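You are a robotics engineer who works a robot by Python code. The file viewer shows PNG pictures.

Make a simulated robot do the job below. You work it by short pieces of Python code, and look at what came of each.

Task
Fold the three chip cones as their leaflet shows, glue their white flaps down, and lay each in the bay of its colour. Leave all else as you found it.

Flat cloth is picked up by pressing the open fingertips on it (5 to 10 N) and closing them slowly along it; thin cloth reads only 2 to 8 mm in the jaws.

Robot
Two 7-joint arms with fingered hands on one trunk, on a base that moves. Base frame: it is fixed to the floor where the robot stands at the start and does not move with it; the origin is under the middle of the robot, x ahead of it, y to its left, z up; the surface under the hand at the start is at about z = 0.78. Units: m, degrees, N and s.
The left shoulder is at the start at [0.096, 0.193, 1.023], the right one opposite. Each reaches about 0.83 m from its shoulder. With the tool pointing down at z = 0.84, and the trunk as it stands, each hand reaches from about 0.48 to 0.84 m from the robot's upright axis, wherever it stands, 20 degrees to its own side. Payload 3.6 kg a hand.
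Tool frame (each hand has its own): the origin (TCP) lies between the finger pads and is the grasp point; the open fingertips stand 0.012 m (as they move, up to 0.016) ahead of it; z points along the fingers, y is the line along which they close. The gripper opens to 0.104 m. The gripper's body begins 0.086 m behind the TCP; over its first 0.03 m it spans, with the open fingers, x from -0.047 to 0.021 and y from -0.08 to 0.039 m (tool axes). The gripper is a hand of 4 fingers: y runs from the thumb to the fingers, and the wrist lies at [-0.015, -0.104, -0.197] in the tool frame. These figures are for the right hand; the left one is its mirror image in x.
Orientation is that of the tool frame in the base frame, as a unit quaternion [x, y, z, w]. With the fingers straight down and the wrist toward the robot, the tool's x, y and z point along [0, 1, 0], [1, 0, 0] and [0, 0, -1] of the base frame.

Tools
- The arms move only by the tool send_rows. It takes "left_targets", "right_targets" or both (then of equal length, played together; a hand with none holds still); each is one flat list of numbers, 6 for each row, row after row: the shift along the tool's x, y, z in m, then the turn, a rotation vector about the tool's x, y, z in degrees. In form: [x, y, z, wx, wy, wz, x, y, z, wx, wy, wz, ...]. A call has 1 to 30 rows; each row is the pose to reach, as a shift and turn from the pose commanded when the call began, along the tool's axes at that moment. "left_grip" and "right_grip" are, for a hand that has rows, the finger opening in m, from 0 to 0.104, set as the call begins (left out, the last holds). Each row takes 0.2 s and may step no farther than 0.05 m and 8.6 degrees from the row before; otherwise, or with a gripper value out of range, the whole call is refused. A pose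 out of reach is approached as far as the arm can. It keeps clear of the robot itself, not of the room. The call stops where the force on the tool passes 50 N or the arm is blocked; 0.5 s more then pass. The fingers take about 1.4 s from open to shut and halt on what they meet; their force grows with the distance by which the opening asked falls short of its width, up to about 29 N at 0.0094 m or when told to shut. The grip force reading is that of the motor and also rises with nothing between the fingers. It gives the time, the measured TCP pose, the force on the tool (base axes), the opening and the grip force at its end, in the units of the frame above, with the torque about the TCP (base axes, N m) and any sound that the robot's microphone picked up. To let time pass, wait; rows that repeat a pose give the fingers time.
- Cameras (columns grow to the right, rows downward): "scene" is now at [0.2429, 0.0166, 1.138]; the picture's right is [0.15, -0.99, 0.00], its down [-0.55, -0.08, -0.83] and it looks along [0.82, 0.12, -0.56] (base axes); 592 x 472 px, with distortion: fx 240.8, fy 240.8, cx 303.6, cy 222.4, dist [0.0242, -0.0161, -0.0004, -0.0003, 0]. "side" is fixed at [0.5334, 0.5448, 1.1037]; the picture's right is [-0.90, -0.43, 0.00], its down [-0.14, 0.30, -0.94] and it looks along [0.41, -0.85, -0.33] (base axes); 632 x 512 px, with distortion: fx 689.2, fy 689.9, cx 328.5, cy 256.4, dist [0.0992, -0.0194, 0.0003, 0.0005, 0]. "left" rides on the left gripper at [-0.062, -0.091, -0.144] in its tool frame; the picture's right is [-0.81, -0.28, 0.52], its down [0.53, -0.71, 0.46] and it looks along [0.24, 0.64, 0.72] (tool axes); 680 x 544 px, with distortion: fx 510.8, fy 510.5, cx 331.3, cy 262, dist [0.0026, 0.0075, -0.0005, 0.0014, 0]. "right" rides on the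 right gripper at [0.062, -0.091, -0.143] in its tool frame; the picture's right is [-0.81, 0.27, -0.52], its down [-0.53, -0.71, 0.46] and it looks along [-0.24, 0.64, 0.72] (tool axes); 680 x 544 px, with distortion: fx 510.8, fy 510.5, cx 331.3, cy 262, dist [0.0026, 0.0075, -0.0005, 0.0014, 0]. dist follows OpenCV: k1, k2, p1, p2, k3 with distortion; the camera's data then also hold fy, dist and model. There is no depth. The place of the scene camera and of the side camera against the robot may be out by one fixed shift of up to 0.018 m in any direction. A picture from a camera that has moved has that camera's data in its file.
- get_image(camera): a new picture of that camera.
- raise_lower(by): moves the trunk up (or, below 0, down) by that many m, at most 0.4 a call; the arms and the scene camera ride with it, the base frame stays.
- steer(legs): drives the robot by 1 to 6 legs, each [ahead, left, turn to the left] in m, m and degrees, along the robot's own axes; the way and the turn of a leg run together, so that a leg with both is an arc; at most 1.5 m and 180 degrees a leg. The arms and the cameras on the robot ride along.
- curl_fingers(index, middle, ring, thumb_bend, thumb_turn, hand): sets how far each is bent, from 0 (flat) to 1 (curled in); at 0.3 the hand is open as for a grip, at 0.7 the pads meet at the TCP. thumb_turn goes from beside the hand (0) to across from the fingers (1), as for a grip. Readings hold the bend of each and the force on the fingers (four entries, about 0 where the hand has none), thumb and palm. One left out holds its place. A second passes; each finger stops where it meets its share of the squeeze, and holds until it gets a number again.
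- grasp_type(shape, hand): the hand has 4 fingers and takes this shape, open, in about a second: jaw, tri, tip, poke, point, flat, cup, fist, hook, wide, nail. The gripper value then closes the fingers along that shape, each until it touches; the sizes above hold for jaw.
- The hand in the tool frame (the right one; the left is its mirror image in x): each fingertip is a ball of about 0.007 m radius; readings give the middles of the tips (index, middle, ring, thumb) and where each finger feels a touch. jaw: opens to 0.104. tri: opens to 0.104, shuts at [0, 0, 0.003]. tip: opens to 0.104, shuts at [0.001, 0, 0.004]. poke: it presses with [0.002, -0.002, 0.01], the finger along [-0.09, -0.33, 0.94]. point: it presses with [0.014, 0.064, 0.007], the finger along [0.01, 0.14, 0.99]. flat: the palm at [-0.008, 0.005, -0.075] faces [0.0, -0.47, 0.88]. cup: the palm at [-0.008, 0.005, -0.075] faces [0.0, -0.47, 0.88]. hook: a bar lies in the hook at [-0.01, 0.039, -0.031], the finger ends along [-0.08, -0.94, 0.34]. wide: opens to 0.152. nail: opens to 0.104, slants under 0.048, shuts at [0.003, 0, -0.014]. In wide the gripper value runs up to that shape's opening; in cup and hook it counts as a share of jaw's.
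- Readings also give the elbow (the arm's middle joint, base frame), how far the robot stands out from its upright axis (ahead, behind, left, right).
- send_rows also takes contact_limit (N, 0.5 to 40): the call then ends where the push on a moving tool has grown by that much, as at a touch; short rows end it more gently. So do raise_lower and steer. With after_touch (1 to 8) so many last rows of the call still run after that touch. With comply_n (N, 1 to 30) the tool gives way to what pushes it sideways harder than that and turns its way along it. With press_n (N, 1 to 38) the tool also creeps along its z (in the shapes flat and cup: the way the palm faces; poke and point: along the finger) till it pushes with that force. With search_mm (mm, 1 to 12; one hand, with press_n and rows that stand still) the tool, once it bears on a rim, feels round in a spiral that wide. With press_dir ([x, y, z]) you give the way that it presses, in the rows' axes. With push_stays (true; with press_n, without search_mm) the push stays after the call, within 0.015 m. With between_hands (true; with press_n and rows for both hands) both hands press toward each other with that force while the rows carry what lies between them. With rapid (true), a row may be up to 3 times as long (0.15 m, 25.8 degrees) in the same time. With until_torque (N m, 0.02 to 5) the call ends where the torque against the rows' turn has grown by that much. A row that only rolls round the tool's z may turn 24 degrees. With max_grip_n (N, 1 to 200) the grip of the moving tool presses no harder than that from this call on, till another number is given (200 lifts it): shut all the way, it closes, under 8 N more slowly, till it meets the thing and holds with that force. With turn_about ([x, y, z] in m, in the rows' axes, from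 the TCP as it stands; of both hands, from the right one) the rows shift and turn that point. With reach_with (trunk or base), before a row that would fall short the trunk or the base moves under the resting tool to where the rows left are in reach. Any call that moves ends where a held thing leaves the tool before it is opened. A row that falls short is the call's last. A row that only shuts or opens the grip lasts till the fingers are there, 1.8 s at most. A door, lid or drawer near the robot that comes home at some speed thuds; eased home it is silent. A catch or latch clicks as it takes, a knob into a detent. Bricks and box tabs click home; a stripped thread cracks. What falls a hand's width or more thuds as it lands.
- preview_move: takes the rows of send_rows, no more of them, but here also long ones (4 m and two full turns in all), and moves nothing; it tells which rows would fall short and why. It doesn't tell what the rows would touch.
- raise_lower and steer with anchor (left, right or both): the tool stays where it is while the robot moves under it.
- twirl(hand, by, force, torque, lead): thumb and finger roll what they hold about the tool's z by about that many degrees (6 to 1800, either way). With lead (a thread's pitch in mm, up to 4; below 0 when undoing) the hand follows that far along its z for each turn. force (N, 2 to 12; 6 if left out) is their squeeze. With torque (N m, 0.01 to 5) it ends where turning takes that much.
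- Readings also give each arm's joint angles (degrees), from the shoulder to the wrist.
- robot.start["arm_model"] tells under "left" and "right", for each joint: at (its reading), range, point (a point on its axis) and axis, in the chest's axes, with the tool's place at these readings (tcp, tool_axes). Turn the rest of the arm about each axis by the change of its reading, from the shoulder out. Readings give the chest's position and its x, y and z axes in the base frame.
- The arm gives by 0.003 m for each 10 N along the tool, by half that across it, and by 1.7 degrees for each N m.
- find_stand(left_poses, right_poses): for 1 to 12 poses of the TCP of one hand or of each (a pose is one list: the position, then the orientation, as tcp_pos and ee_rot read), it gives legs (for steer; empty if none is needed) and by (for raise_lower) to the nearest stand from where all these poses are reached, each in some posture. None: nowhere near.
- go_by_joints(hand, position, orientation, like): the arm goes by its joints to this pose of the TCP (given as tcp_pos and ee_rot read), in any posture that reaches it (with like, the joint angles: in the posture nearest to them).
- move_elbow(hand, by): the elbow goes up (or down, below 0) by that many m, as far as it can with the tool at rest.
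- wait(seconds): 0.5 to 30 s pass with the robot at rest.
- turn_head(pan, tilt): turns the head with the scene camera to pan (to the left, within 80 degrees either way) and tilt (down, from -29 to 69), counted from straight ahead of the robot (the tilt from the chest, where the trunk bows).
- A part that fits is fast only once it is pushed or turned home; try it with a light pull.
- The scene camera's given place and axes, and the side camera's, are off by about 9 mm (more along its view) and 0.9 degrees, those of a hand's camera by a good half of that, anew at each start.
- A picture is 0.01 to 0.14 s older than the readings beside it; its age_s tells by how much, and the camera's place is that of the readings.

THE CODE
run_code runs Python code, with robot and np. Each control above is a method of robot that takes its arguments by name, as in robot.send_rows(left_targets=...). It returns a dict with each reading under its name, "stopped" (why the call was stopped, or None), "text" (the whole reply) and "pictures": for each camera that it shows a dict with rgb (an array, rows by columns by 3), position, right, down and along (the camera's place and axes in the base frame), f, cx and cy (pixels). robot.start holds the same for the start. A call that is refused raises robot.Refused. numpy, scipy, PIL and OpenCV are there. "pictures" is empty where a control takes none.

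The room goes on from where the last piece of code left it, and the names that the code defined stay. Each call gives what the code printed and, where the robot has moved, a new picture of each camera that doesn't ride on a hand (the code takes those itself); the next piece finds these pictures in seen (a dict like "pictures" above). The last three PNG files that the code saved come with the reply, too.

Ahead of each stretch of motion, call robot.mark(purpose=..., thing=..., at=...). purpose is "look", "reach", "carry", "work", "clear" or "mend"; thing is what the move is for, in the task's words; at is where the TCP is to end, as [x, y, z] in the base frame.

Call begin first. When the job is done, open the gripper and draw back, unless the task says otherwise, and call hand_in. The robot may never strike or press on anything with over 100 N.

Request:
begin()

```text
The code runs in /workdir/runs/start0.
time_s: 0.0
left_tcp_pos: [0.5247, 0.2593, 0.9971]
left_ee_rot: [0.707, 0.707, 0.0, 0.001]
left_wrist_force: [1.0, -0.4, -0.4]
left_wrist_torque: [-0.02, -0.02, 0.02]
left_opening: 0.1038
left_grasp_force: 0.0
left_shape: jaw
left_bend: [0.3, 0.3, 0.3, 0.3, 0.97]
left_finger forces: [0.0, 0.0, 0.0, 0.0, 0.1, 0.1]
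left_fingertips: [[-0.0059, 0.0584, 0.0035], [0.0114, 0.0589, 0.0046], [0.0281, 0.0599, -0.0004], [0.0007, -0.0586, 0.0023]]
left_joint angles: [105.7, 48.5, -24.7, 113.9, 61.9, -115.2, 37.9]
left_elbow: [0.3078, 0.4167, 0.9724]
right_tcp_pos: [0.5377, -0.2231, 0.9913]
right_ee_rot: [0.707, 0.707, -0.001, 0.0]
right_wrist_force: [1.1, 0.1, 0.2]
right_wrist_torque: [0.0, -0.01, -0.02]
right_opening: 0.1037
right_grasp_force: 0.0
right_shape: jaw
right_bend: [0.3, 0.3, 0.3, 0.3, 0.97]
right_finger forces: [0.0, 0.0, 0.1, 0.1, 0.0, 0.0]
right_fingertips: [[0.0064, 0.0583, 0.0034], [-0.0108, 0.0591, 0.0051], [-0.0281, 0.0593, -0.0006], [-0.0005, -0.0591, 0.0023]]
right_joint angles: [115.4, 51.0, -41.6, 113.7, -113.8, 106.9, -133.4]
right_elbow: [0.3089, -0.4239, 1.0004]
trunk travel left (down, up): [-0.25, 0.286]
robot x, y, heading: [0.0032, -0.004, 0.1]
stands out: [0.613, 0.292, 0.497, 0.501]
chest position: [0.0794, -0.0005, 1.0337]
chest axes: [[0.8012, 0.0, -0.5984], [0.0, 1.0, 0.0], [0.5984, 0.0, 0.8012]]
head pan, tilt: [8.4, 34.1]
at 0 s; pictures: scene, side
```

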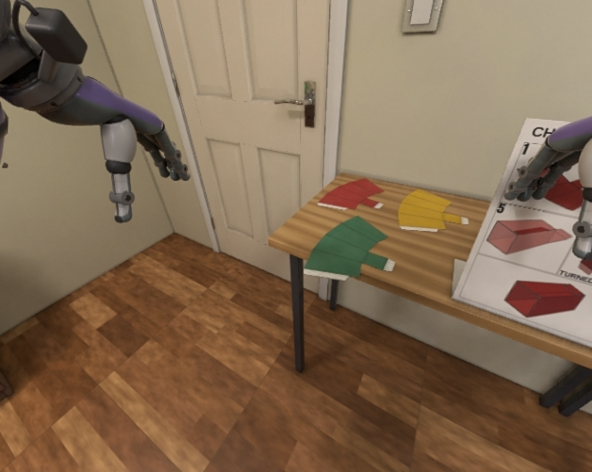

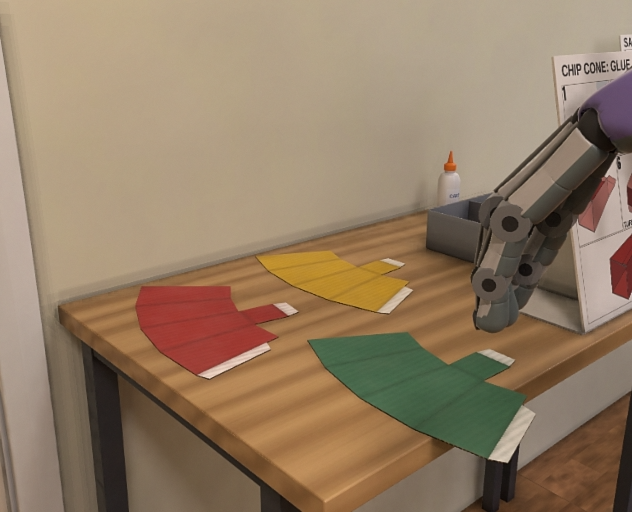

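```python
from PIL import Image
import cv2, json
def save(p,name,scale=1):
    im=Image.fromarray(p['rgb'].astype(np.uint8))
    if scale!=1: im=im.resize((int(im.width*scale),int(im.height*scale)),Image.LANCZOS)
    im.save(name)
print(robot.start.keys())
for c in ['left','right']:
    r=robot.get_image(camera=c)
    p=r['pictures'][c]
    print({k:v for k,v in p.items() if k!='rgb'})
    save(p,c+'.png',1.5)
for c,p in robot.start['pictures'].items():
    print(c,{k:v for k,v in p.items() if k!='rgb'})
save(robot.start['pictures']['scene'],'scene.png',2)
print(robot.start['arm_model'])
```

```text
dict_keys(['stopped', 'text', 'time_s', 'left_tcp_pos', 'left_ee_rot', 'left_wrist_force', 'left_wrist_torque', 'left_opening', 'left_grasp_force', 'left_shape', 'left_bend', 'left_finger forces', 'left_fingertips', 'left_joint angles', 'left_elbow', 'right_tcp_pos', 'right_ee_rot', 'right_wrist_force', 'right_wrist_torque', 'right_opening', 'right_grasp_force', 'right_shape', 'right_bend', 'right_finger forces', 'right_fingertips', 'right_joint angles', 'right_elbow', 'trunk travel left (down, up)', 'robot x, y, heading', 'stands out', 'chest position', 'chest axes', 'head pan, tilt', 'pictures', 'arm_model'])
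{'position': array([0.4339, 0.1966, 1.1398]), 'right': array([-0.2763, -0.809 , -0.5188]), 'down': array([-0.7127,  0.5346, -0.4541]), 'along': array([ 0.6448,  0.2442, -0.7243]), 'f': 510.8, 'cx': 331.3, 'cy': 262.0, 'fy': 510.5, 'dist': array([ 0.0026,  0.0075, -0.0005,  0.0014,  0.    ]), 'model': 'radial', 'age_s': 0.038}
{'position': array([ 0.4459, -0.1608,  1.1333]), 'right': array([ 0.2754, -0.8111,  0.516 ]), 'down': array([-0.7135, -0.5321, -0.4558]), 'along': array([ 0.6443, -0.2426, -0.7253]), 'f': 510.8, 'cx': 331.3, 'cy': 262.0, 'fy': 510.5, 'dist': array([ 0.0026,  0.0075, -0.0005,  0.0014,  0.    ]), 'model': 'radial', 'age_s': 0.041}
scene {'position': array([0.2429, 0.0166, 1.138 ]), 'right': array([ 0.1457, -0.9893,  0.    ]), 'down': array([-0.554 , -0.0816, -0.8285]), 'along': array([ 0.8197,  0.1207, -0.56  ]), 'f': 240.8, 'cx': 303.6, 'cy': 222.4, 'fy': 240.8, 'dist': array([ 0.0242, -0.0161, -0.0004, -0.0003,  0.    ]), 'model': 'radial', 'age_s': 0.022}
right {'position': array([ 0.4459, -0.1608,  1.1333]), 'right': array([ 0.2754, -0.8111,  0.516 ]), 'down': array([-0.7135, -0.5321, -0.4558]), 'along': array([ 0.6443, -0.2426, -0.7253]), 'f': 510.8, 'cx': 331.3, 'cy': 262.0, 'fy': 510.5, 'dist': array([ 0.0026,  0.0075, -0.0005,  0.0014,  0.    ]), 'model': 'radial', 'age_s': 0.041}
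left {'position': array([0.4339, 0.1966, 1.1398]), 'right': array([-0.2763, -0.809 , -0.5188]), 'down': array([-0.7127,  0.5346, -0.4541]), 'along': array([ 0.6448,  0.2442, -0.7243]), 'f': 510.8, 'cx': 331.3, 'cy': 262.0, 'fy': 510.5, 'dist': array([ 0.0026,  0.0075, -0.0005,  0.0014,  0.    ]), 'model': 'radial', 'age_s': 0.038}
side {'position': array([0.5334, 0.5448, 1.1037]), 'right': array([-0.9014, -0.433 ,  0.    ]), 'down': array([-0.1425,  0.2967, -0.9443]), 'along': array([ 0.4088, -0.8512, -0.3292]), 'f': 689.2, 'cx': 328.5, 'cy': 256.4, 'fy': 689.9, 'dist': array([ 0.0992, -0.0194,  0.0003,  0.0005,  0.    ]), 'model': 'radial', 'age_s': 0.091}
{'left': {'at': [105.73, 48.5, -24.68, 113.9, 61.9, -115.17, 37.95], 'range': [[-66.0, 170.0], [-23.0, 147.0], [-147.0, 147.0], [2.0, 144.0], [-164.0, 164.0], [-115.0, 115.0], [-172.0, 172.0]], 'point': [[0.02, 0.1246, 0.0], [0.02, 0.1926, 0.0], [0.0797, 0.2627, 0.0168], [0.2206, 0.4182, 0.084], [0.219, 0.3836, 0.1743], [0.1782, 0.2747, 0.3318], [0.231, 0.2747, 0.3164]], 'axis': [[0.0, -1.0, 0.0], [-0.2711, 0.0, 0.9625], [-0.6378, -0.749, -0.1796], [0.7683, -0.602, -0.2175], [0.2084, 0.5564, -0.8043], [-0.1721, -0.7887, -0.5902], [-0.96, -0.0001, 0.28]], 'slides': [False, False, False, False, False, False, False], 'tcp': [0.3799, 0.2597, 0.2362], 'tool_axes': [[-0.0001, 1.0, -0.0002], [0.8014, 0.0002, 0.5982], [0.5982, -0.0001, -0.8014]]}, 'right': {'at': [115.35, 50.99, -41.59, 113.72, -113.83, 106.9, -133.42], 'range': [[-66.0, 170.0], [-23.0, 147.0], [-147.0, 147.0], [2.0, 144.0], [-164.0, 164.0], [-115.0, 115.0], [-172.0, 172.0]], 'point': [[0.02, -0.1246, 0.0], [0.02, -0.1926, 0.0], [0.0732, -0.2653, 0.0252], [0.2017, -0.4229, 0.1102], [0.2099, -0.3746, 0.1936], [0.1912, -0.2385, 0.3332], [0.244, -0.2385, 0.3178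]], 'axis': [[0.0, -1.0, 0.0], [0.4281, 0.0, -0.9037], [0.5689, -0.777, 0.2695], [-0.8094, -0.4708, 0.351], [-0.0953, 0.6951, 0.7126], [-0.203, 0.6873, -0.6975], [0.9601, -0.0001, -0.2795]], 'slides': [False, False, False, False, False, False, False], 'tcp': [0.3929, -0.2236, 0.2377], 'tool_axes': [[0.0001, 1.0, -0.0001], [0.8011, 0.0, 0.5986], [0.5986, -0.0001, -0.8011]]}}
at 0 s; pictures: left.png, right.png, scene.png
```

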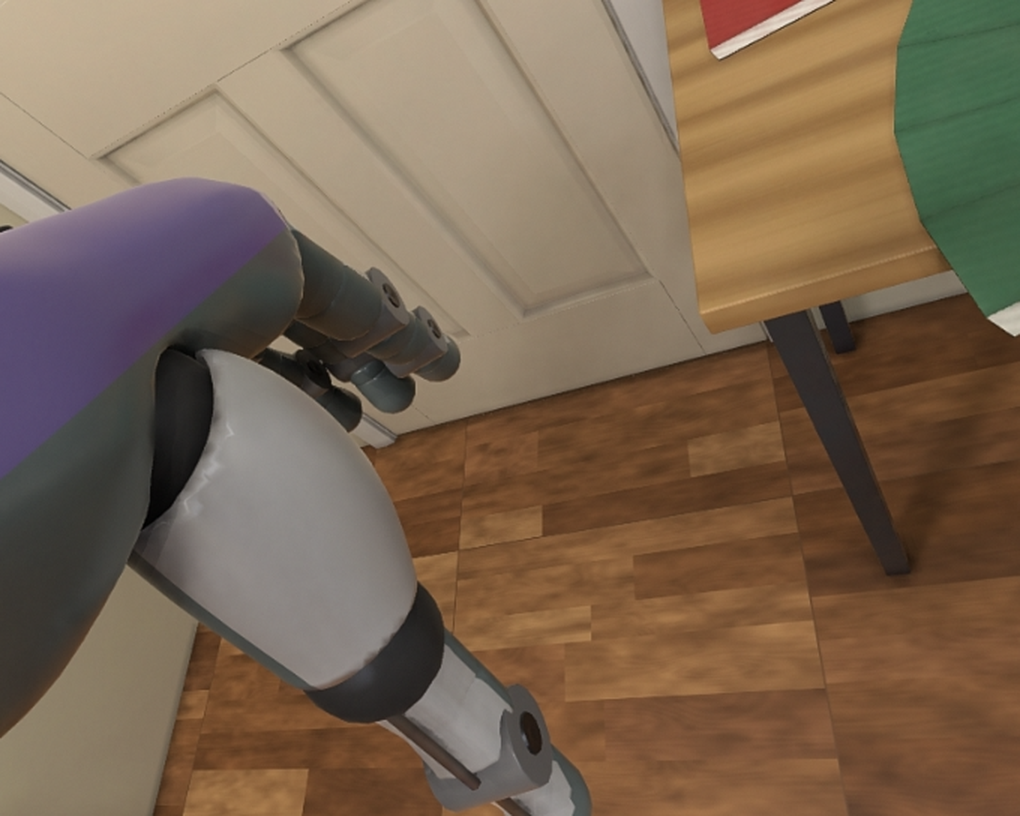

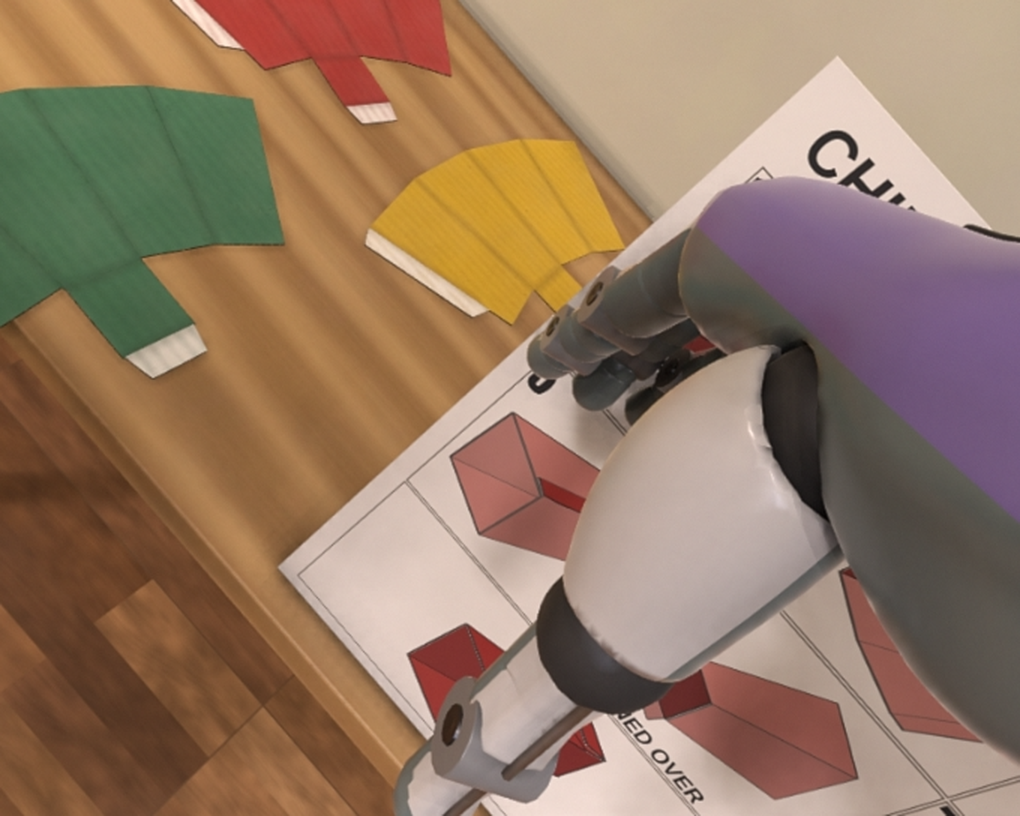

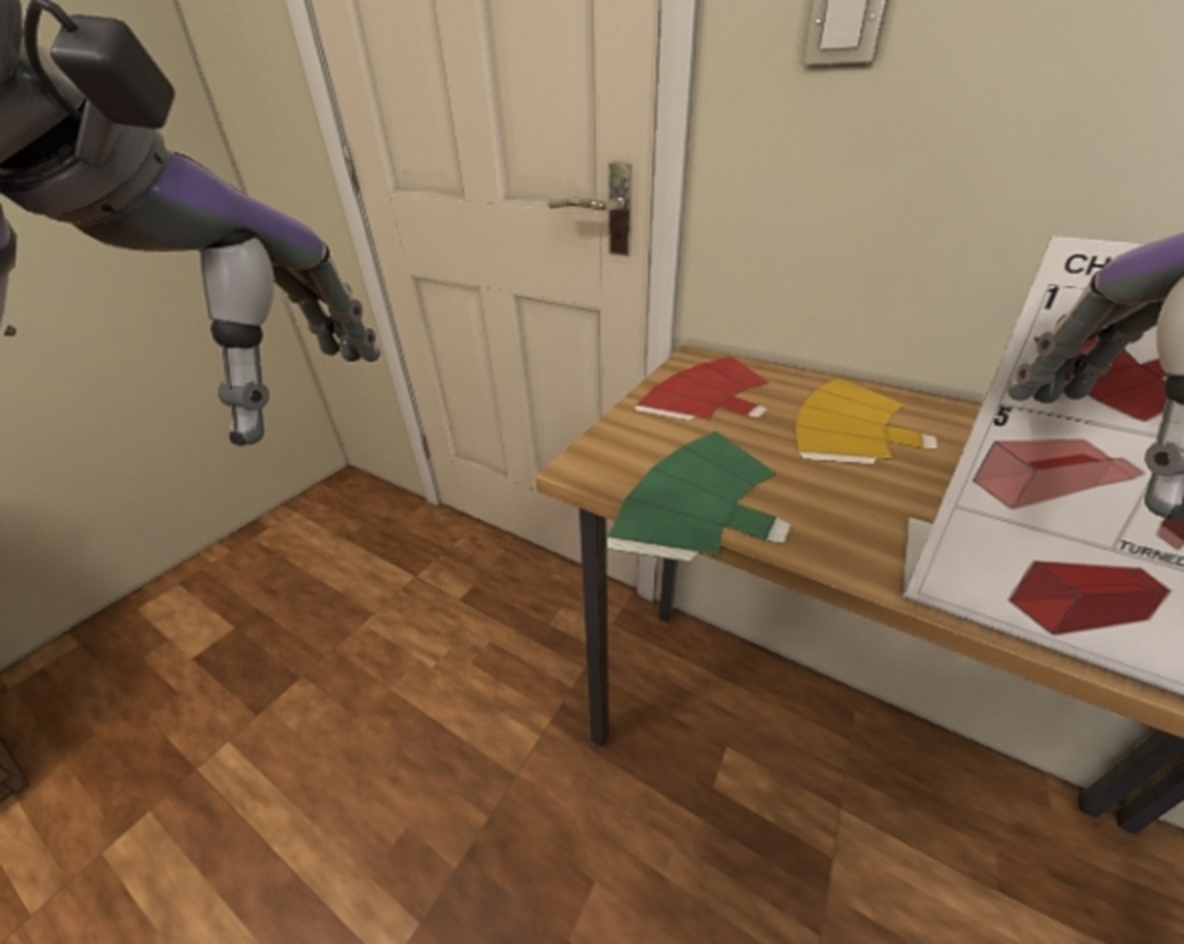

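```python
def ray(p,u,v):
    K=np.array([[p['f'],0,p['cx']],[0,p.get('fy',p['f']),p['cy']],[0,0,1]])
    n=cv2.undistortPoints(np.array([[[u,v]]],float),K,np.array(p['dist'],float))[0,0]
    d=n[0]*np.array(p['right'])+n[1]*np.array(p['down'])+np.array(p['along'])
    return np.array(p['position'],float),d/np.linalg.norm(d)
def onz(p,u,v,z=0.78):
    o,d=ray(p,u,v); return o+d*(z-o[2])/d[2]
def proj(p,X):
    X=np.atleast_2d(np.array(X,float))-np.array(p['position'])
    c=np.stack([X@p['right'],X@p['down'],X@p['along']],1)
    K=np.array([[p['f'],0,p['cx']],[0,p.get('fy',p['f']),p['cy']],[0,0,1]])
    return cv2.projectPoints(c,np.zeros(3),np.zeros(3),K,np.array(p['dist'],float))[0][:,0]
def tri(obs):
    A=np.zeros((3,3));b=np.zeros(3)
    for p,u,v in obs:
        o,d=ray(p,u,v);M=np.eye(3)-np.outer(d,d);A+=M;b+=M@o
    X=np.linalg.solve(A,b)
    return X,[np.round(np.linalg.norm(np.cross(X-ray(p,u,v)[0],ray(p,u,v)[1])),4) for p,u,v in obs]
np.set_printoptions(precision=4,suppress=True,linewidth=160)
S0=robot.start['pictures']
sc,sd,L0,R0=S0['scene'],S0['side'],S0['left'],S0['right']
print('table near-left corner',tri([(sc,269,238),(sd,326,504),(L0,467,210)]))
print('far-left',tri([(sc,340,174),(sd,59,305)]))
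print('green tab',tri([(sc,391,271),(sd,508,366),(R0,102,251)]))
print('red tab',tri([(sc,381,208),(sd,288,316),(R0,240,82)]))
for uv in [(269,238),(340,174),(452,297),(592,347),(490,201)]: print(uv,onz(sc,*uv))
robot.mark(purpose='look',thing='leaflet',at=[0.5377,-0.2231,0.9913])
r=robot.turn_head(pan=-40,tilt=25)
print(r['text'])
p=robot.get_image(camera='scene')['pictures']['scene']; save(p,'scene.png',2)
```

```text
table near-left corner (array([0.7147, 0.1781, 0.7706]), [np.float64(0.0103), np.float64(0.0048), np.float64(0.0112)])
far-left (array([1.1397, 0.0042, 0.7751]), [np.float64(0.0071), np.float64(0.0071)])
green tab (array([ 0.6462, -0.1127,  0.7615]), [np.float64(0.0072), np.float64(0.0025), np.float64(0.0094)])
red tab (array([ 0.9055, -0.1172,  0.7672]), [np.float64(0.0082), np.float64(0.003), np.float64(0.0094)])
(269, 238) [0.688  0.1668 0.78  ]
(340, 174) [1.1092 0.0055 0.78  ]
(452, 297) [ 0.5672 -0.2074  0.78  ]
(592, 347) [ 0.4977 -0.386   0.78  ]
(490, 201) [ 0.9633 -0.4477  0.78  ]
time_s: 1.6
left_tcp_pos: [0.5247, 0.2593, 0.9971]
left_ee_rot: [0.707, 0.707, 0.0, 0.001]
left_wrist_force: [-0.5, 0.6, -0.1]
left_wrist_torque: [0.01, 0.01, 0.01]
left_opening: 0.1038
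left_grasp_force: 0.0
left_shape: jaw
left_bend: [0.3, 0.3, 0.3, 0.3, 0.97]
left_finger forces: [0.1, 0.1, 0.0, 0.0, 0.0, 0.0]
left_fingertips: [[-0.0059, 0.0584, 0.0035], [0.0114, 0.0589, 0.0046], [0.0281, 0.0599, -0.0004], [0.0007, -0.0586, 0.0023]]
left_joint angles: [105.7, 48.5, -24.7, 113.9, 61.9, -115.2, 37.9]
left_elbow: [0.3078, 0.4167, 0.9724]
right_tcp_pos: [0.5377, -0.2232, 0.9913]
right_ee_rot: [0.707, 0.707, -0.001, 0.0]
right_wrist_force: [0.5, -0.2, 0.2]
right_wrist_torque: [0.01, -0.02, 0.01]
right_opening: 0.1037
right_grasp_force: 0.0
right_shape: jaw
right_bend: [0.3, 0.3, 0.3, 0.3, 0.97]
right_finger forces: [0.0, 0.0, 0.0, 0.0, 0.1, 0.0]
right_fingertips: [[0.0064, 0.0583, 0.0034], [-0.0108, 0.0591, 0.0051], [-0.0281, 0.0593, -0.0006], [-0.0005, -0.0591, 0.0023]]
right_joint angles: [115.3, 51.0, -41.6, 113.7, -113.8, 106.9, -133.4]
right_elbow: [0.3089, -0.4239, 1.0004]
trunk travel left (down, up): [-0.25, 0.286]
robot x, y, heading: [0.0032, -0.004, 0.1]
stands out: [0.613, 0.292, 0.497, 0.501]
chest position: [0.0794, -0.0005, 1.0337]
chest axes: [[0.8012, 0.0, -0.5984], [0.0, 1.0, 0.0], [0.5984, 0.0, 0.8012]]
head pan, tilt: [-40.1, 24.9]
at 2 s; pictures: scene, side, scene.png
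```

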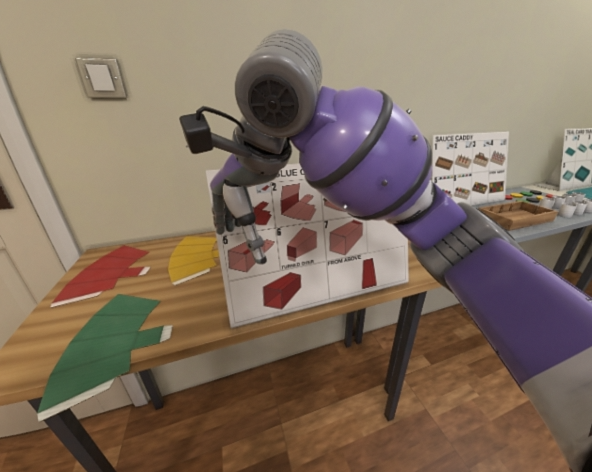

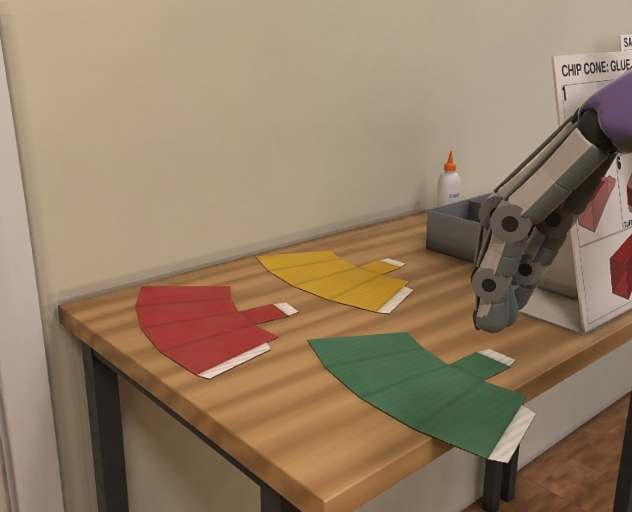

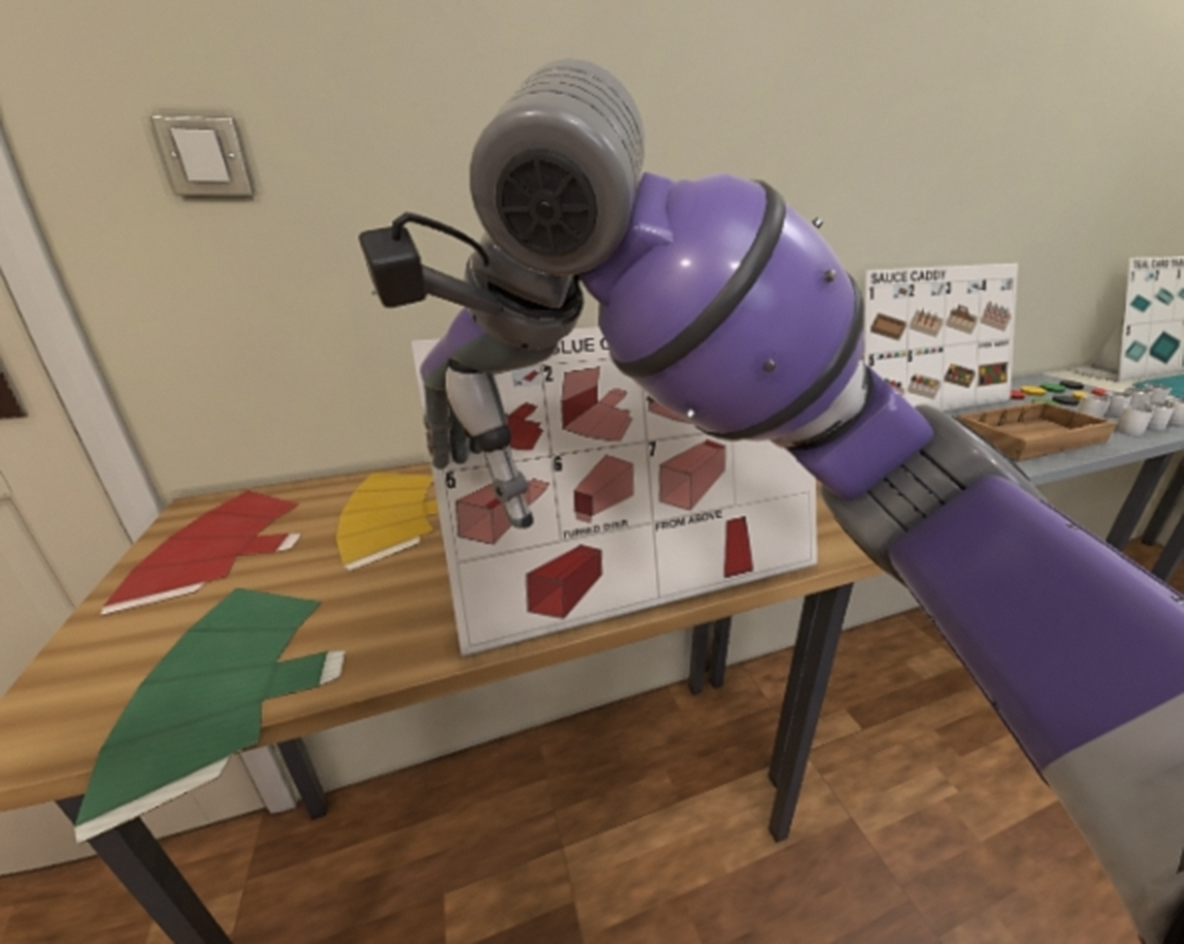

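```python
sc1=p
print('leaflet bl',tri([(sc,452,297),(sc1,231,327),(R0,186,378),(sd,584,333)]))
print('leaflet tl',tri([(sc,526,119),(sc1,206,170),(R0,558,38),(sd,553,56)]))
print('leaflet br',onz(sc1,408,283,0.77))
print('table near right',onz(sc1,440,283,0.77), onz(sc1,300,318,0.77))
print('tray corner',onz(sd,427,248,0.77),onz(sd,470,260,0.77))
for uv in [(59,305),(326,504),(632,330),(425,210)]: print(uv,onz(sd,*uv,0.77))
im=Image.fromarray(sd['rgb']).crop((400,20,632,360)).resize((232*4,340*4),Image.LANCZOS); im.save('a.png')
im=Image.fromarray(sc1['rgb']).crop((190,150,430,340)).resize((240*5,190*5),Image.LANCZOS); im.save('b.png')
```

```text
leaflet bl (array([ 0.5841, -0.2054,  0.7698]), [np.float64(0.0112), np.float64(0.0148), np.float64(0.0119), np.float64(0.0023)])
leaflet tl (array([ 0.6482, -0.2279,  1.0671]), [np.float64(0.01), np.float64(0.0118), np.float64(0.0102), np.float64(0.0063)])
leaflet br [ 0.4218 -0.5819  0.77  ]
table near right [ 0.3716 -0.6421  0.77  ] [ 0.5074 -0.3079  0.77  ]
tray corner [ 0.8296 -0.4178  0.77  ] [ 0.7569 -0.3923  0.77  ]
(59, 305) [ 1.1644 -0.0163  0.77  ]
(326, 504) [0.7151 0.1706 0.77  ]
(632, 330) [ 0.537  -0.2405  0.77  ]
(425, 210) [ 0.9005 -0.6246  0.77  ]
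at 2 s; pictures: a.png, b.png
```

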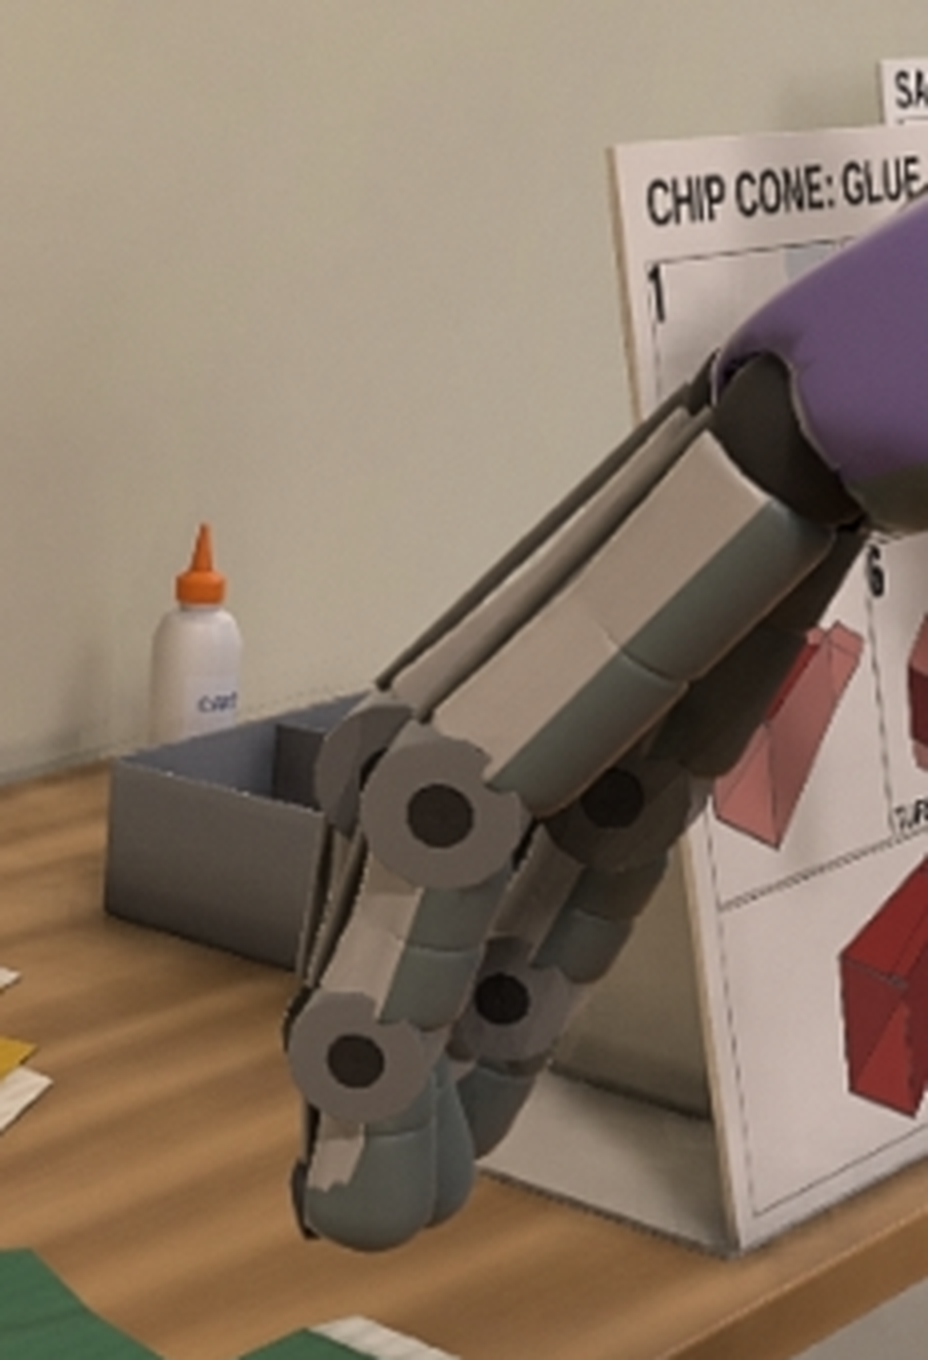

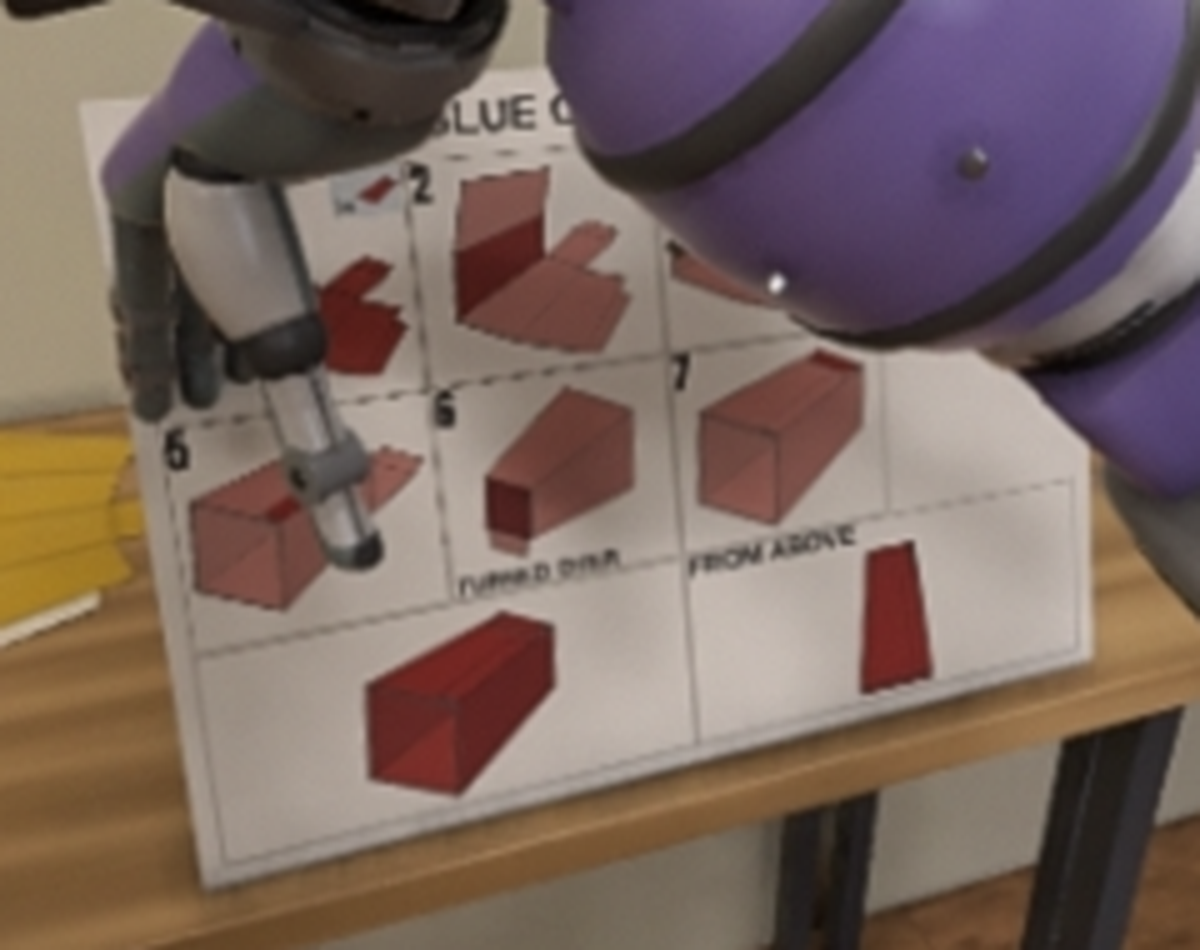

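```python
from scipy.spatial.transform import Rotation as Rot, Slerp
ST={'r':r}
def upd(r):
    ST['r']=r; return r
def pose(h,r=None):
    r=r or ST['r']; return np.array(r[h+'_tcp_pos'],float),Rot.from_quat(r[h+'_ee_rot']).as_matrix()
def brief(r=None,hands=('left','right')):
    r=r or ST['r']
    print('t',r['time_s'],'stopped:',r['stopped'])
    for h in hands:
        print(' ',h,'p',r[h+'_tcp_pos'],'q',r[h+'_ee_rot'],'F',r[h+'_wrist_force'],'open',r[h+'_opening'],'gf',r[h+'_grasp_force'],'ff',r[h+'_finger forces'],'J',r[h+'_joint angles'],'elb',r[h+'_elbow'])
    for l in r['text'].split('\n'):
        if not (l.startswith(('left_','right_','time_s','trunk travel','robot x','stands out','chest ','head pan'))): print('  >',l)
def interp(p0,R0_,wps,dp=0.03,da=6.0):
    out=[];p,R=p0,R0_
    for w in wps:
        q,Q=np.array(w[0],float),w[1]
        rv=Rot.from_matrix(R.T@Q).as_rotvec()
        n=max(1,int(np.ceil(max(np.linalg.norm(q-p)/dp,np.degrees(np.linalg.norm(rv))/da)-1e-6)))
        if len(w)>2: n=max(n,w[2])
        for i in range(1,n+1):
            t=i/n; out.append((p+(q-p)*t,R@Rot.from_rotvec(rv*t).as_matrix()))
        p,R=q,Q
    return out
def rows_of(p0,R0_,poses):
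    out=[]
    for p,R in poses:
        out+=list(R0_.T@(p-p0))+list(np.degrees(Rot.from_matrix(R0_.T@R).as_rotvec()))
    return [float(x) for x in out]
def preview(h,wps,dp=0.05,da=8.5):
    p0,R0_=pose(h); ps=interp(p0,R0_,wps,dp,da)
    if len(ps)>30: ps=[ps[int(round(i))] for i in np.linspace(0,len(ps)-1,30)]
    return robot.preview_move(**{h+'_targets':rows_of(p0,R0_,ps)})
def Rz(a): return Rot.from_euler('z',a,degrees=True).as_matrix()
def Rax(ax,a): ax=np.array(ax,float); return Rot.from_rotvec(ax/np.linalg.norm(ax)*np.radians(a)).as_matrix()
RD=np.array([[0,1,0],[1,0,0],[0,0,-1.]]).T
CAM={'right':dict(p=np.array([0.062,-0.091,-0.143]),r=np.array([-0.81,0.27,-0.52]),d=np.array([-0.53,-0.71,0.46]),a=np.array([-0.24,0.64,0.72])),
     'left':dict(p=np.array([-0.062,-0.091,-0.144]),r=np.array([-0.81,-0.28,0.52]),d=np.array([0.53,-0.71,0.46]),a=np.array([0.24,0.64,0.72]))}
for h in CAM:
    P,R=pose(h,robot.start); c=S0[h]
    CAM[h]=dict(p=R.T@(c['position']-P),r=R.T@c['right'],d=R.T@c['down'],a=R.T@c['along'])
def vcam(h,P,R):
    c=dict(S0[h]); c.pop('rgb'); k=CAM[h]
    c.update(position=P+R@k['p'],right=R@k['r'],down=R@k['d'],along=R@k['a']); return c
bl=np.array([0.584,-0.205,0.77]);br=np.array([0.42,-0.58,0.77]);tl=np.array([0.648,-0.228,1.067]);tr=br+tl-bl
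for P,yaw,pit in [((0.38,-0.40,0.88),-35,25),((0.36,-0.42,0.86),-40,30),((0.34,-0.42,0.85),-40,35),((0.33,-0.38,0.85),-40,35),((0.30,-0.45,0.85),-30,35)]:
    R=Rz(yaw)@Rax([0,1,0],-pit)@RD
    c=vcam('right',np.array(P),R)
    print(P,yaw,pit,c['position'],proj(c,[tl,tr,(tl*2+bl)/3,(tr*2+br)/3,bl,br]).round().tolist())
    print(preview('right',[(P,R)])['text'])
```

```text
(0.38, -0.4, 0.88) -35 25 [ 0.2982 -0.2669  0.9698] [[-222.0, -1146.0], [670.0, 37.0], [-273.0, -520.0], [565.0, 181.0], [-412.0, 102.0], [392.0, 421.0]]
right hand would fall short: row 4, 5, 6 (row 4: joint 4 at its end (1 is at the shoulder); short by 0.032 m and 5.0 degrees; the last pose is in reach with the trunk moved by 0.15 m; with reach_with the robot looks for a place from which the rows are in reach)
right fingertips at the last pose, as now bent (base frame): [[0.427, -0.426, 0.9], [0.418, -0.441, 0.899], [0.407, -0.454, 0.903], [0.337, -0.37, 0.851]]
(0.36, -0.42, 0.86) -40 30 [ 0.2845 -0.2756  0.9369] [[-657.0, -2005.0], [598.0, -13.0], [-596.0, -911.0], [509.0, 130.0], [-727.0, -10.0], [353.0, 385.0]]
right hand would fall short: row 3, 4, 5, 6 (row 3: joint 4 at its end (1 is at the shoulder); short by 0.013 m and 2.0 degrees; the last pose is in reach with the trunk moved by 0.15 m; with reach_with the robot looks for a place from which the rows are in reach)
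right fingertips at the last pose, as now bent (base frame): [[0.403, -0.449, 0.884], [0.393, -0.463, 0.884], [0.381, -0.474, 0.887], [0.321, -0.388, 0.827]]
(0.34, -0.42, 0.85) -40 35 [ 0.2598 -0.2716  0.9135] [[-390.0, -1362.0], [549.0, -6.0], [-478.0, -782.0], [476.0, 124.0], [-743.0, -58.0], [335.0, 373.0]]
right hand would fall short: row 3, 4, 5, 6, 7 (row 3: joint 4 at its end (1 is at the shoulder); short by 0.01 m and 2.0 degrees; the last pose is in reach with the trunk moved by 0.15 m; with reach_with the robot looks for a place from which the rows are in reach)
right fingertips at the last pose, as now bent (base frame): [[0.381, -0.447, 0.879], [0.371, -0.461, 0.878], [0.359, -0.473, 0.882], [0.303, -0.39, 0.812]]
(0.33, -0.38, 0.85) -40 35 [ 0.2498 -0.2316  0.9135] [[-103.0, -829.0], [551.0, 22.0], [-210.0, -493.0], [484.0, 140.0], [-438.0, 25.0], [356.0, 366.0]]
right hand would fall short: row 3, 4, 5, 6, 7 (row 3: joint 4 at its end (1 is at the shoulder); short by 0.017 m and 3.0 degrees; the last pose is in reach with the trunk moved by 0.15 m; with reach_with the robot looks for a place from which the rows are in reach)
right fingertips at the last pose, as now bent (base frame): [[0.371, -0.407, 0.879], [0.361, -0.421, 0.879], [0.349, -0.433, 0.882], [0.293, -0.35, 0.812]]
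(0.3, -0.45, 0.85) -30 35 [ 0.1953 -0.3178  0.9135] [[-141.0, -764.0], [537.0, -11.0], [-248.0, -496.0], [461.0, 114.0], [-476.0, -55.0], [313.0, 357.0]]
right hand would fall short: row 4, 5, 6, 7, 8 (row 4: joint 4 at its end (1 is at the shoulder); short by 0.044 m and 6.0 degrees; the last pose is in reach with the trunk moved by 0.1 m; with reach_with the robot looks for a place from which the rows are in reach)
right fingertips at the last pose, as now bent (base frame): [[0.345, -0.47, 0.879], [0.338, -0.485, 0.878], [0.327, -0.499, 0.882], [0.259, -0.427, 0.812]]
at 2 s; pictures: scene, side
```

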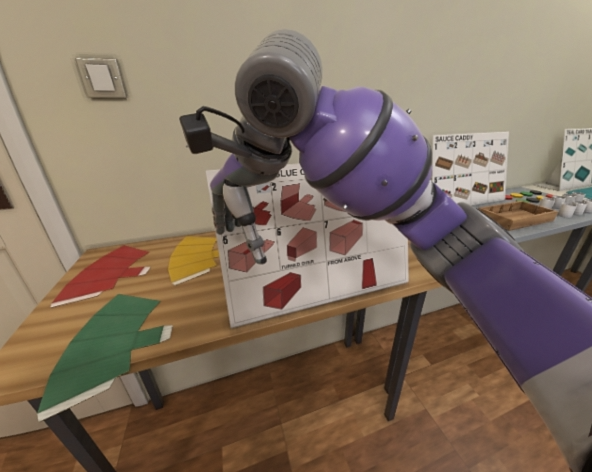

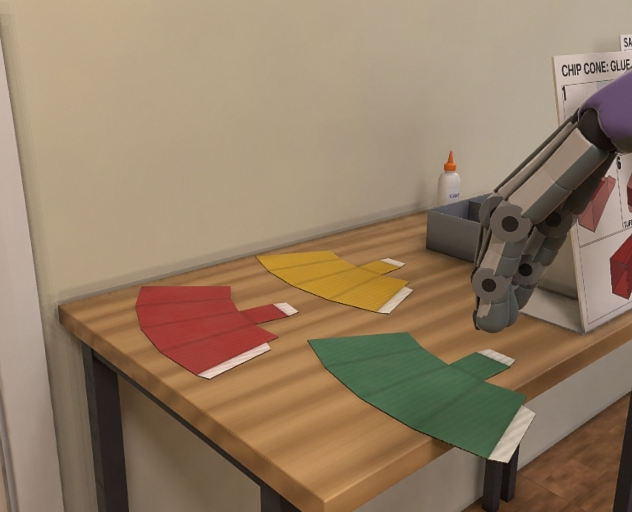

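```python
from scipy.optimize import least_squares, minimize
AM=robot.start['arm_model']
def chest(r=None):
    r=r or ST['r']; return np.array(r['chest position'],float),np.array(r['chest axes'],float).T
def rodr(a,t):
    K=np.array([[0,-a[2],a[1]],[a[2],0,-a[0]],[-a[1],a[0],0]]); return np.eye(3)+np.sin(t)*K+(1-np.cos(t))*K@K
_M={h:dict(at=np.array(AM[h]['at']),pt=np.array(AM[h]['point']),ax=np.array(AM[h]['axis'])/np.linalg.norm(AM[h]['axis'],axis=1)[:,None],tcp=np.array(AM[h]['tcp']),T=np.array(AM[h]['tool_axes']).T,rg=np.array(AM[h]['range'])) for h in ('left','right')}
def fk(h,q,ch=None,full=False):
    m=_M[h]; cp,cR=ch or chest(); R=cR.copy();t=cp.copy();pts=[];axs=[]
    for i in range(7):
        pts.append(R@m['pt'][i]+t);axs.append(R@m['ax'][i])
        Ri=rodr(m['ax'][i],np.radians(q[i]-m['at'][i]))
        t=t+R@(m['pt'][i]-Ri@m['pt'][i]);R=R@Ri
    P,RR=R@m['tcp']+t,R@m['T']
    return (P,RR,np.array(pts),np.array(axs)) if full else (P,RR)
def ik(h,P,R,q0=None,ch=None,margin=2,it=60):
    m=_M[h]; q=np.array(ST['r'][h+'_joint angles'] if q0 is None else q0,float); lo,hi=m['rg'][:,0]+margin,m['rg'][:,1]-margin
    q=np.clip(q,lo,hi)
    for k in range(it):
        p,r_,pts,axs=fk(h,q,ch,True)
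        e=np.r_[P-p,0.2*Rot.from_matrix(R@r_.T).as_rotvec()]
        if np.linalg.norm(e)<2e-4: break
        J=np.r_[np.cross(axs,p-pts).T,0.2*axs.T]
        free=np.ones(7,bool)
        for _ in range(3):
            Jf=J*free
            dq=np.degrees(Jf.T@np.linalg.solve(Jf@Jf.T+1e-4*np.eye(6),e))
            bad=((q<=lo+1e-6)&(dq<0))|((q>=hi-1e-6)&(dq>0))
            if not bad.any(): break
            free&=~bad
        s=min(1,15/max(1e-9,abs(dq).max())); q=np.clip(q+s*dq,lo,hi)
    return q,np.linalg.norm(e[:3]),np.degrees(np.linalg.norm(e[3:])/0.2)
for h in ('left','right'):
    P,R,pts,axs=fk(h,ST['r'][h+'_joint angles'],full=True); print(P,R.round(2).tolist(),pts)
mask=np.zeros((544,680),np.uint8)
cv2.fillPoly(mask,[np.array([(345,235),(400,175),(470,120),(520,112),(680,155),(680,544),(255,544),(285,465),(355,415),(373,340),(380,270)])],1)
g=np.array([tl+(tr-tl)*a+(bl-tl)*b for a in np.linspace(0,1,9) for b in np.linspace(0.02,0.68,6)])
def score(P,R):
    c=vcam('right',P,R); X=(g-c['position']); z=X@c['along']
    if z.min()<0.05: return -1,0
    uv=np.stack([X@c['right']/z*510.8+331,X@c['down']/z*510.5+262],1).round().astype(int)
    ok=(uv[:,0]>=0)&(uv[:,0]<680)&(uv[:,1]>=0)&(uv[:,1]<544)
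    ok[ok]&=mask[uv[ok,1],uv[ok,0]]==0
    return ok.mean(),z.mean()
rng=np.random.default_rng(0);res=[]
nl=np.cross(tr-tl,bl-tl);nl/=np.linalg.norm(nl); print(nl)
for k in range(40000):
    P=np.array([rng.uniform(0.2,0.55),rng.uniform(-0.65,0.0),rng.uniform(0.8,1.3)])
    R=Rz(rng.uniform(-90,20))@Rax([0,1,0],-rng.uniform(-20,50))@Rax([1,0,0],rng.uniform(-40,40))@RD
    if abs((P-tl)@nl)<0.13: continue
    s,z=score(P,R)
    if s>0.8: res.append((s,z,P,R))
print(len(res))
out=[]
for s,z,P,R in sorted(res,key=lambda x:-x[0])[:250]:
    q,e,a=ik('right',P,R)
    if e<0.002 and a<1: out.append((s,z,P,R,q))
for s,z,P,R,q in out[:20]: print(round(s,2),round(z,2),P,Rot.from_matrix(R@RD.T).as_euler('ZYX',degrees=True).round(),q.round(),vcam('right',P,R)['position'])
```

```text
[0.525  0.2593 0.9952] [[0.0, 1.0, -0.0], [1.0, -0.0, 0.0], [0.0, -0.0, -1.0]] [[0.0954 0.1241 1.0217]
 [0.0954 0.1921 1.0217]
 [0.1533 0.2622 0.9994]
 [0.3064 0.4177 0.9689]
 [0.3592 0.3831 1.0421]
 [0.4209 0.2741 1.1927]
 [0.4539 0.2742 1.1487]]
[ 0.5364 -0.2241  0.9886] [[0.0, 1.0, -0.0], [1.0, -0.0, 0.0], [0.0, -0.0, -1.0]] [[ 0.0954 -0.1251  1.0217]
 [ 0.0954 -0.1931  1.0217]
 [ 0.1531 -0.2658  1.01  ]
 [ 0.3069 -0.4234  1.0011]
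 [ 0.3635 -0.3752  1.063 ]
 [ 0.4322 -0.2391  1.1859]
 [ 0.4652 -0.2391  1.1419]]
[ 0.8932 -0.3906 -0.2227]
1751
0.98 0.54 [ 0.2092 -0.357   1.1562] [  9. -25. -27.] [ 124.  104.   11.  134.  -67.  112. -157.] [ 0.0665 -0.259   1.2061]
at 2 s; pictures: none, as the robot has not moved
```

```python
robot.mark(purpose='look',thing='leaflet',at=[0.5377,-0.2231,1.21])
r=upd(robot.raise_lower(by=0.22)); print(r['text'])
def snap(c,name=None,scale=1.5,n=1):
    ps=[robot.get_image(camera=c)['pictures'][c] for i in range(n)]
    p=dict(ps[-1]); p['rgb']=np.mean([q['rgb'] for q in ps],0).round().astype(np.uint8)
    if name: save(p,name,scale)
    return p
sc2=snap('scene','scene.png',2,4); R2=snap('right','right.png'); L2=snap('left','left.png')
```

```text
time_s: 4.9
left_tcp_pos: [0.5262, 0.2595, 1.2155]
left_ee_rot: [0.707, 0.707, 0.0, 0.0]
left_wrist_force: [0.4, -0.3, -0.2]
left_wrist_torque: [-0.01, 0.01, -0.02]
left_opening: 0.1038
left_grasp_force: 0.1
left_shape: jaw
left_bend: [0.3, 0.3, 0.3, 0.3, 0.97]
left_finger forces: [0.0, 0.0, 0.0, 0.0, 0.1, 0.0]
left_fingertips: [[-0.0059, 0.0584, 0.0035], [0.0114, 0.0589, 0.0046], [0.0281, 0.0599, -0.0004], [0.0007, -0.0586, 0.0023]]
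left_joint angles: [90.7, 42.7, -26.0, 103.8, 54.5, -112.5, 31.1]
left_elbow: [0.2802, 0.3977, 1.1877]
right_tcp_pos: [0.5372, -0.2226, 1.2089]
right_ee_rot: [0.707, 0.707, -0.002, -0.001]
right_wrist_force: [0.1, -0.7, 0.1]
right_wrist_torque: [0.0, 0.0, 0.02]
right_opening: 0.1037
right_grasp_force: 0.1
right_shape: jaw
right_bend: [0.3, 0.3, 0.3, 0.3, 0.97]
right_finger forces: [0.0, 0.0, 0.0, 0.1, 0.0, 0.0]
right_fingertips: [[0.0064, 0.0583, 0.0034], [-0.0108, 0.0591, 0.0051], [-0.0281, 0.0593, -0.0006], [-0.0005, -0.0591, 0.0023]]
right_joint angles: [107.2, 50.0, -54.5, 103.0, -113.4, 97.8, -136.5]
right_elbow: [0.2689, -0.4158, 1.2485]
trunk travel left (down, up): [-0.47, 0.066]
robot x, y, heading: [0.0032, -0.004, 0.1]
stands out: [0.613, 0.26, 0.473, 0.494]
chest position: [0.0307, 0.0004, 1.2503]
chest axes: [[0.9372, 0.0, -0.3489], [0.0, 1.0, -0.0001], [0.3489, 0.0001, 0.9372]]
head pan, tilt: [-40.1, 24.9]
at 5 s; pictures: scene, side, scene.png, right.png, left.png
```

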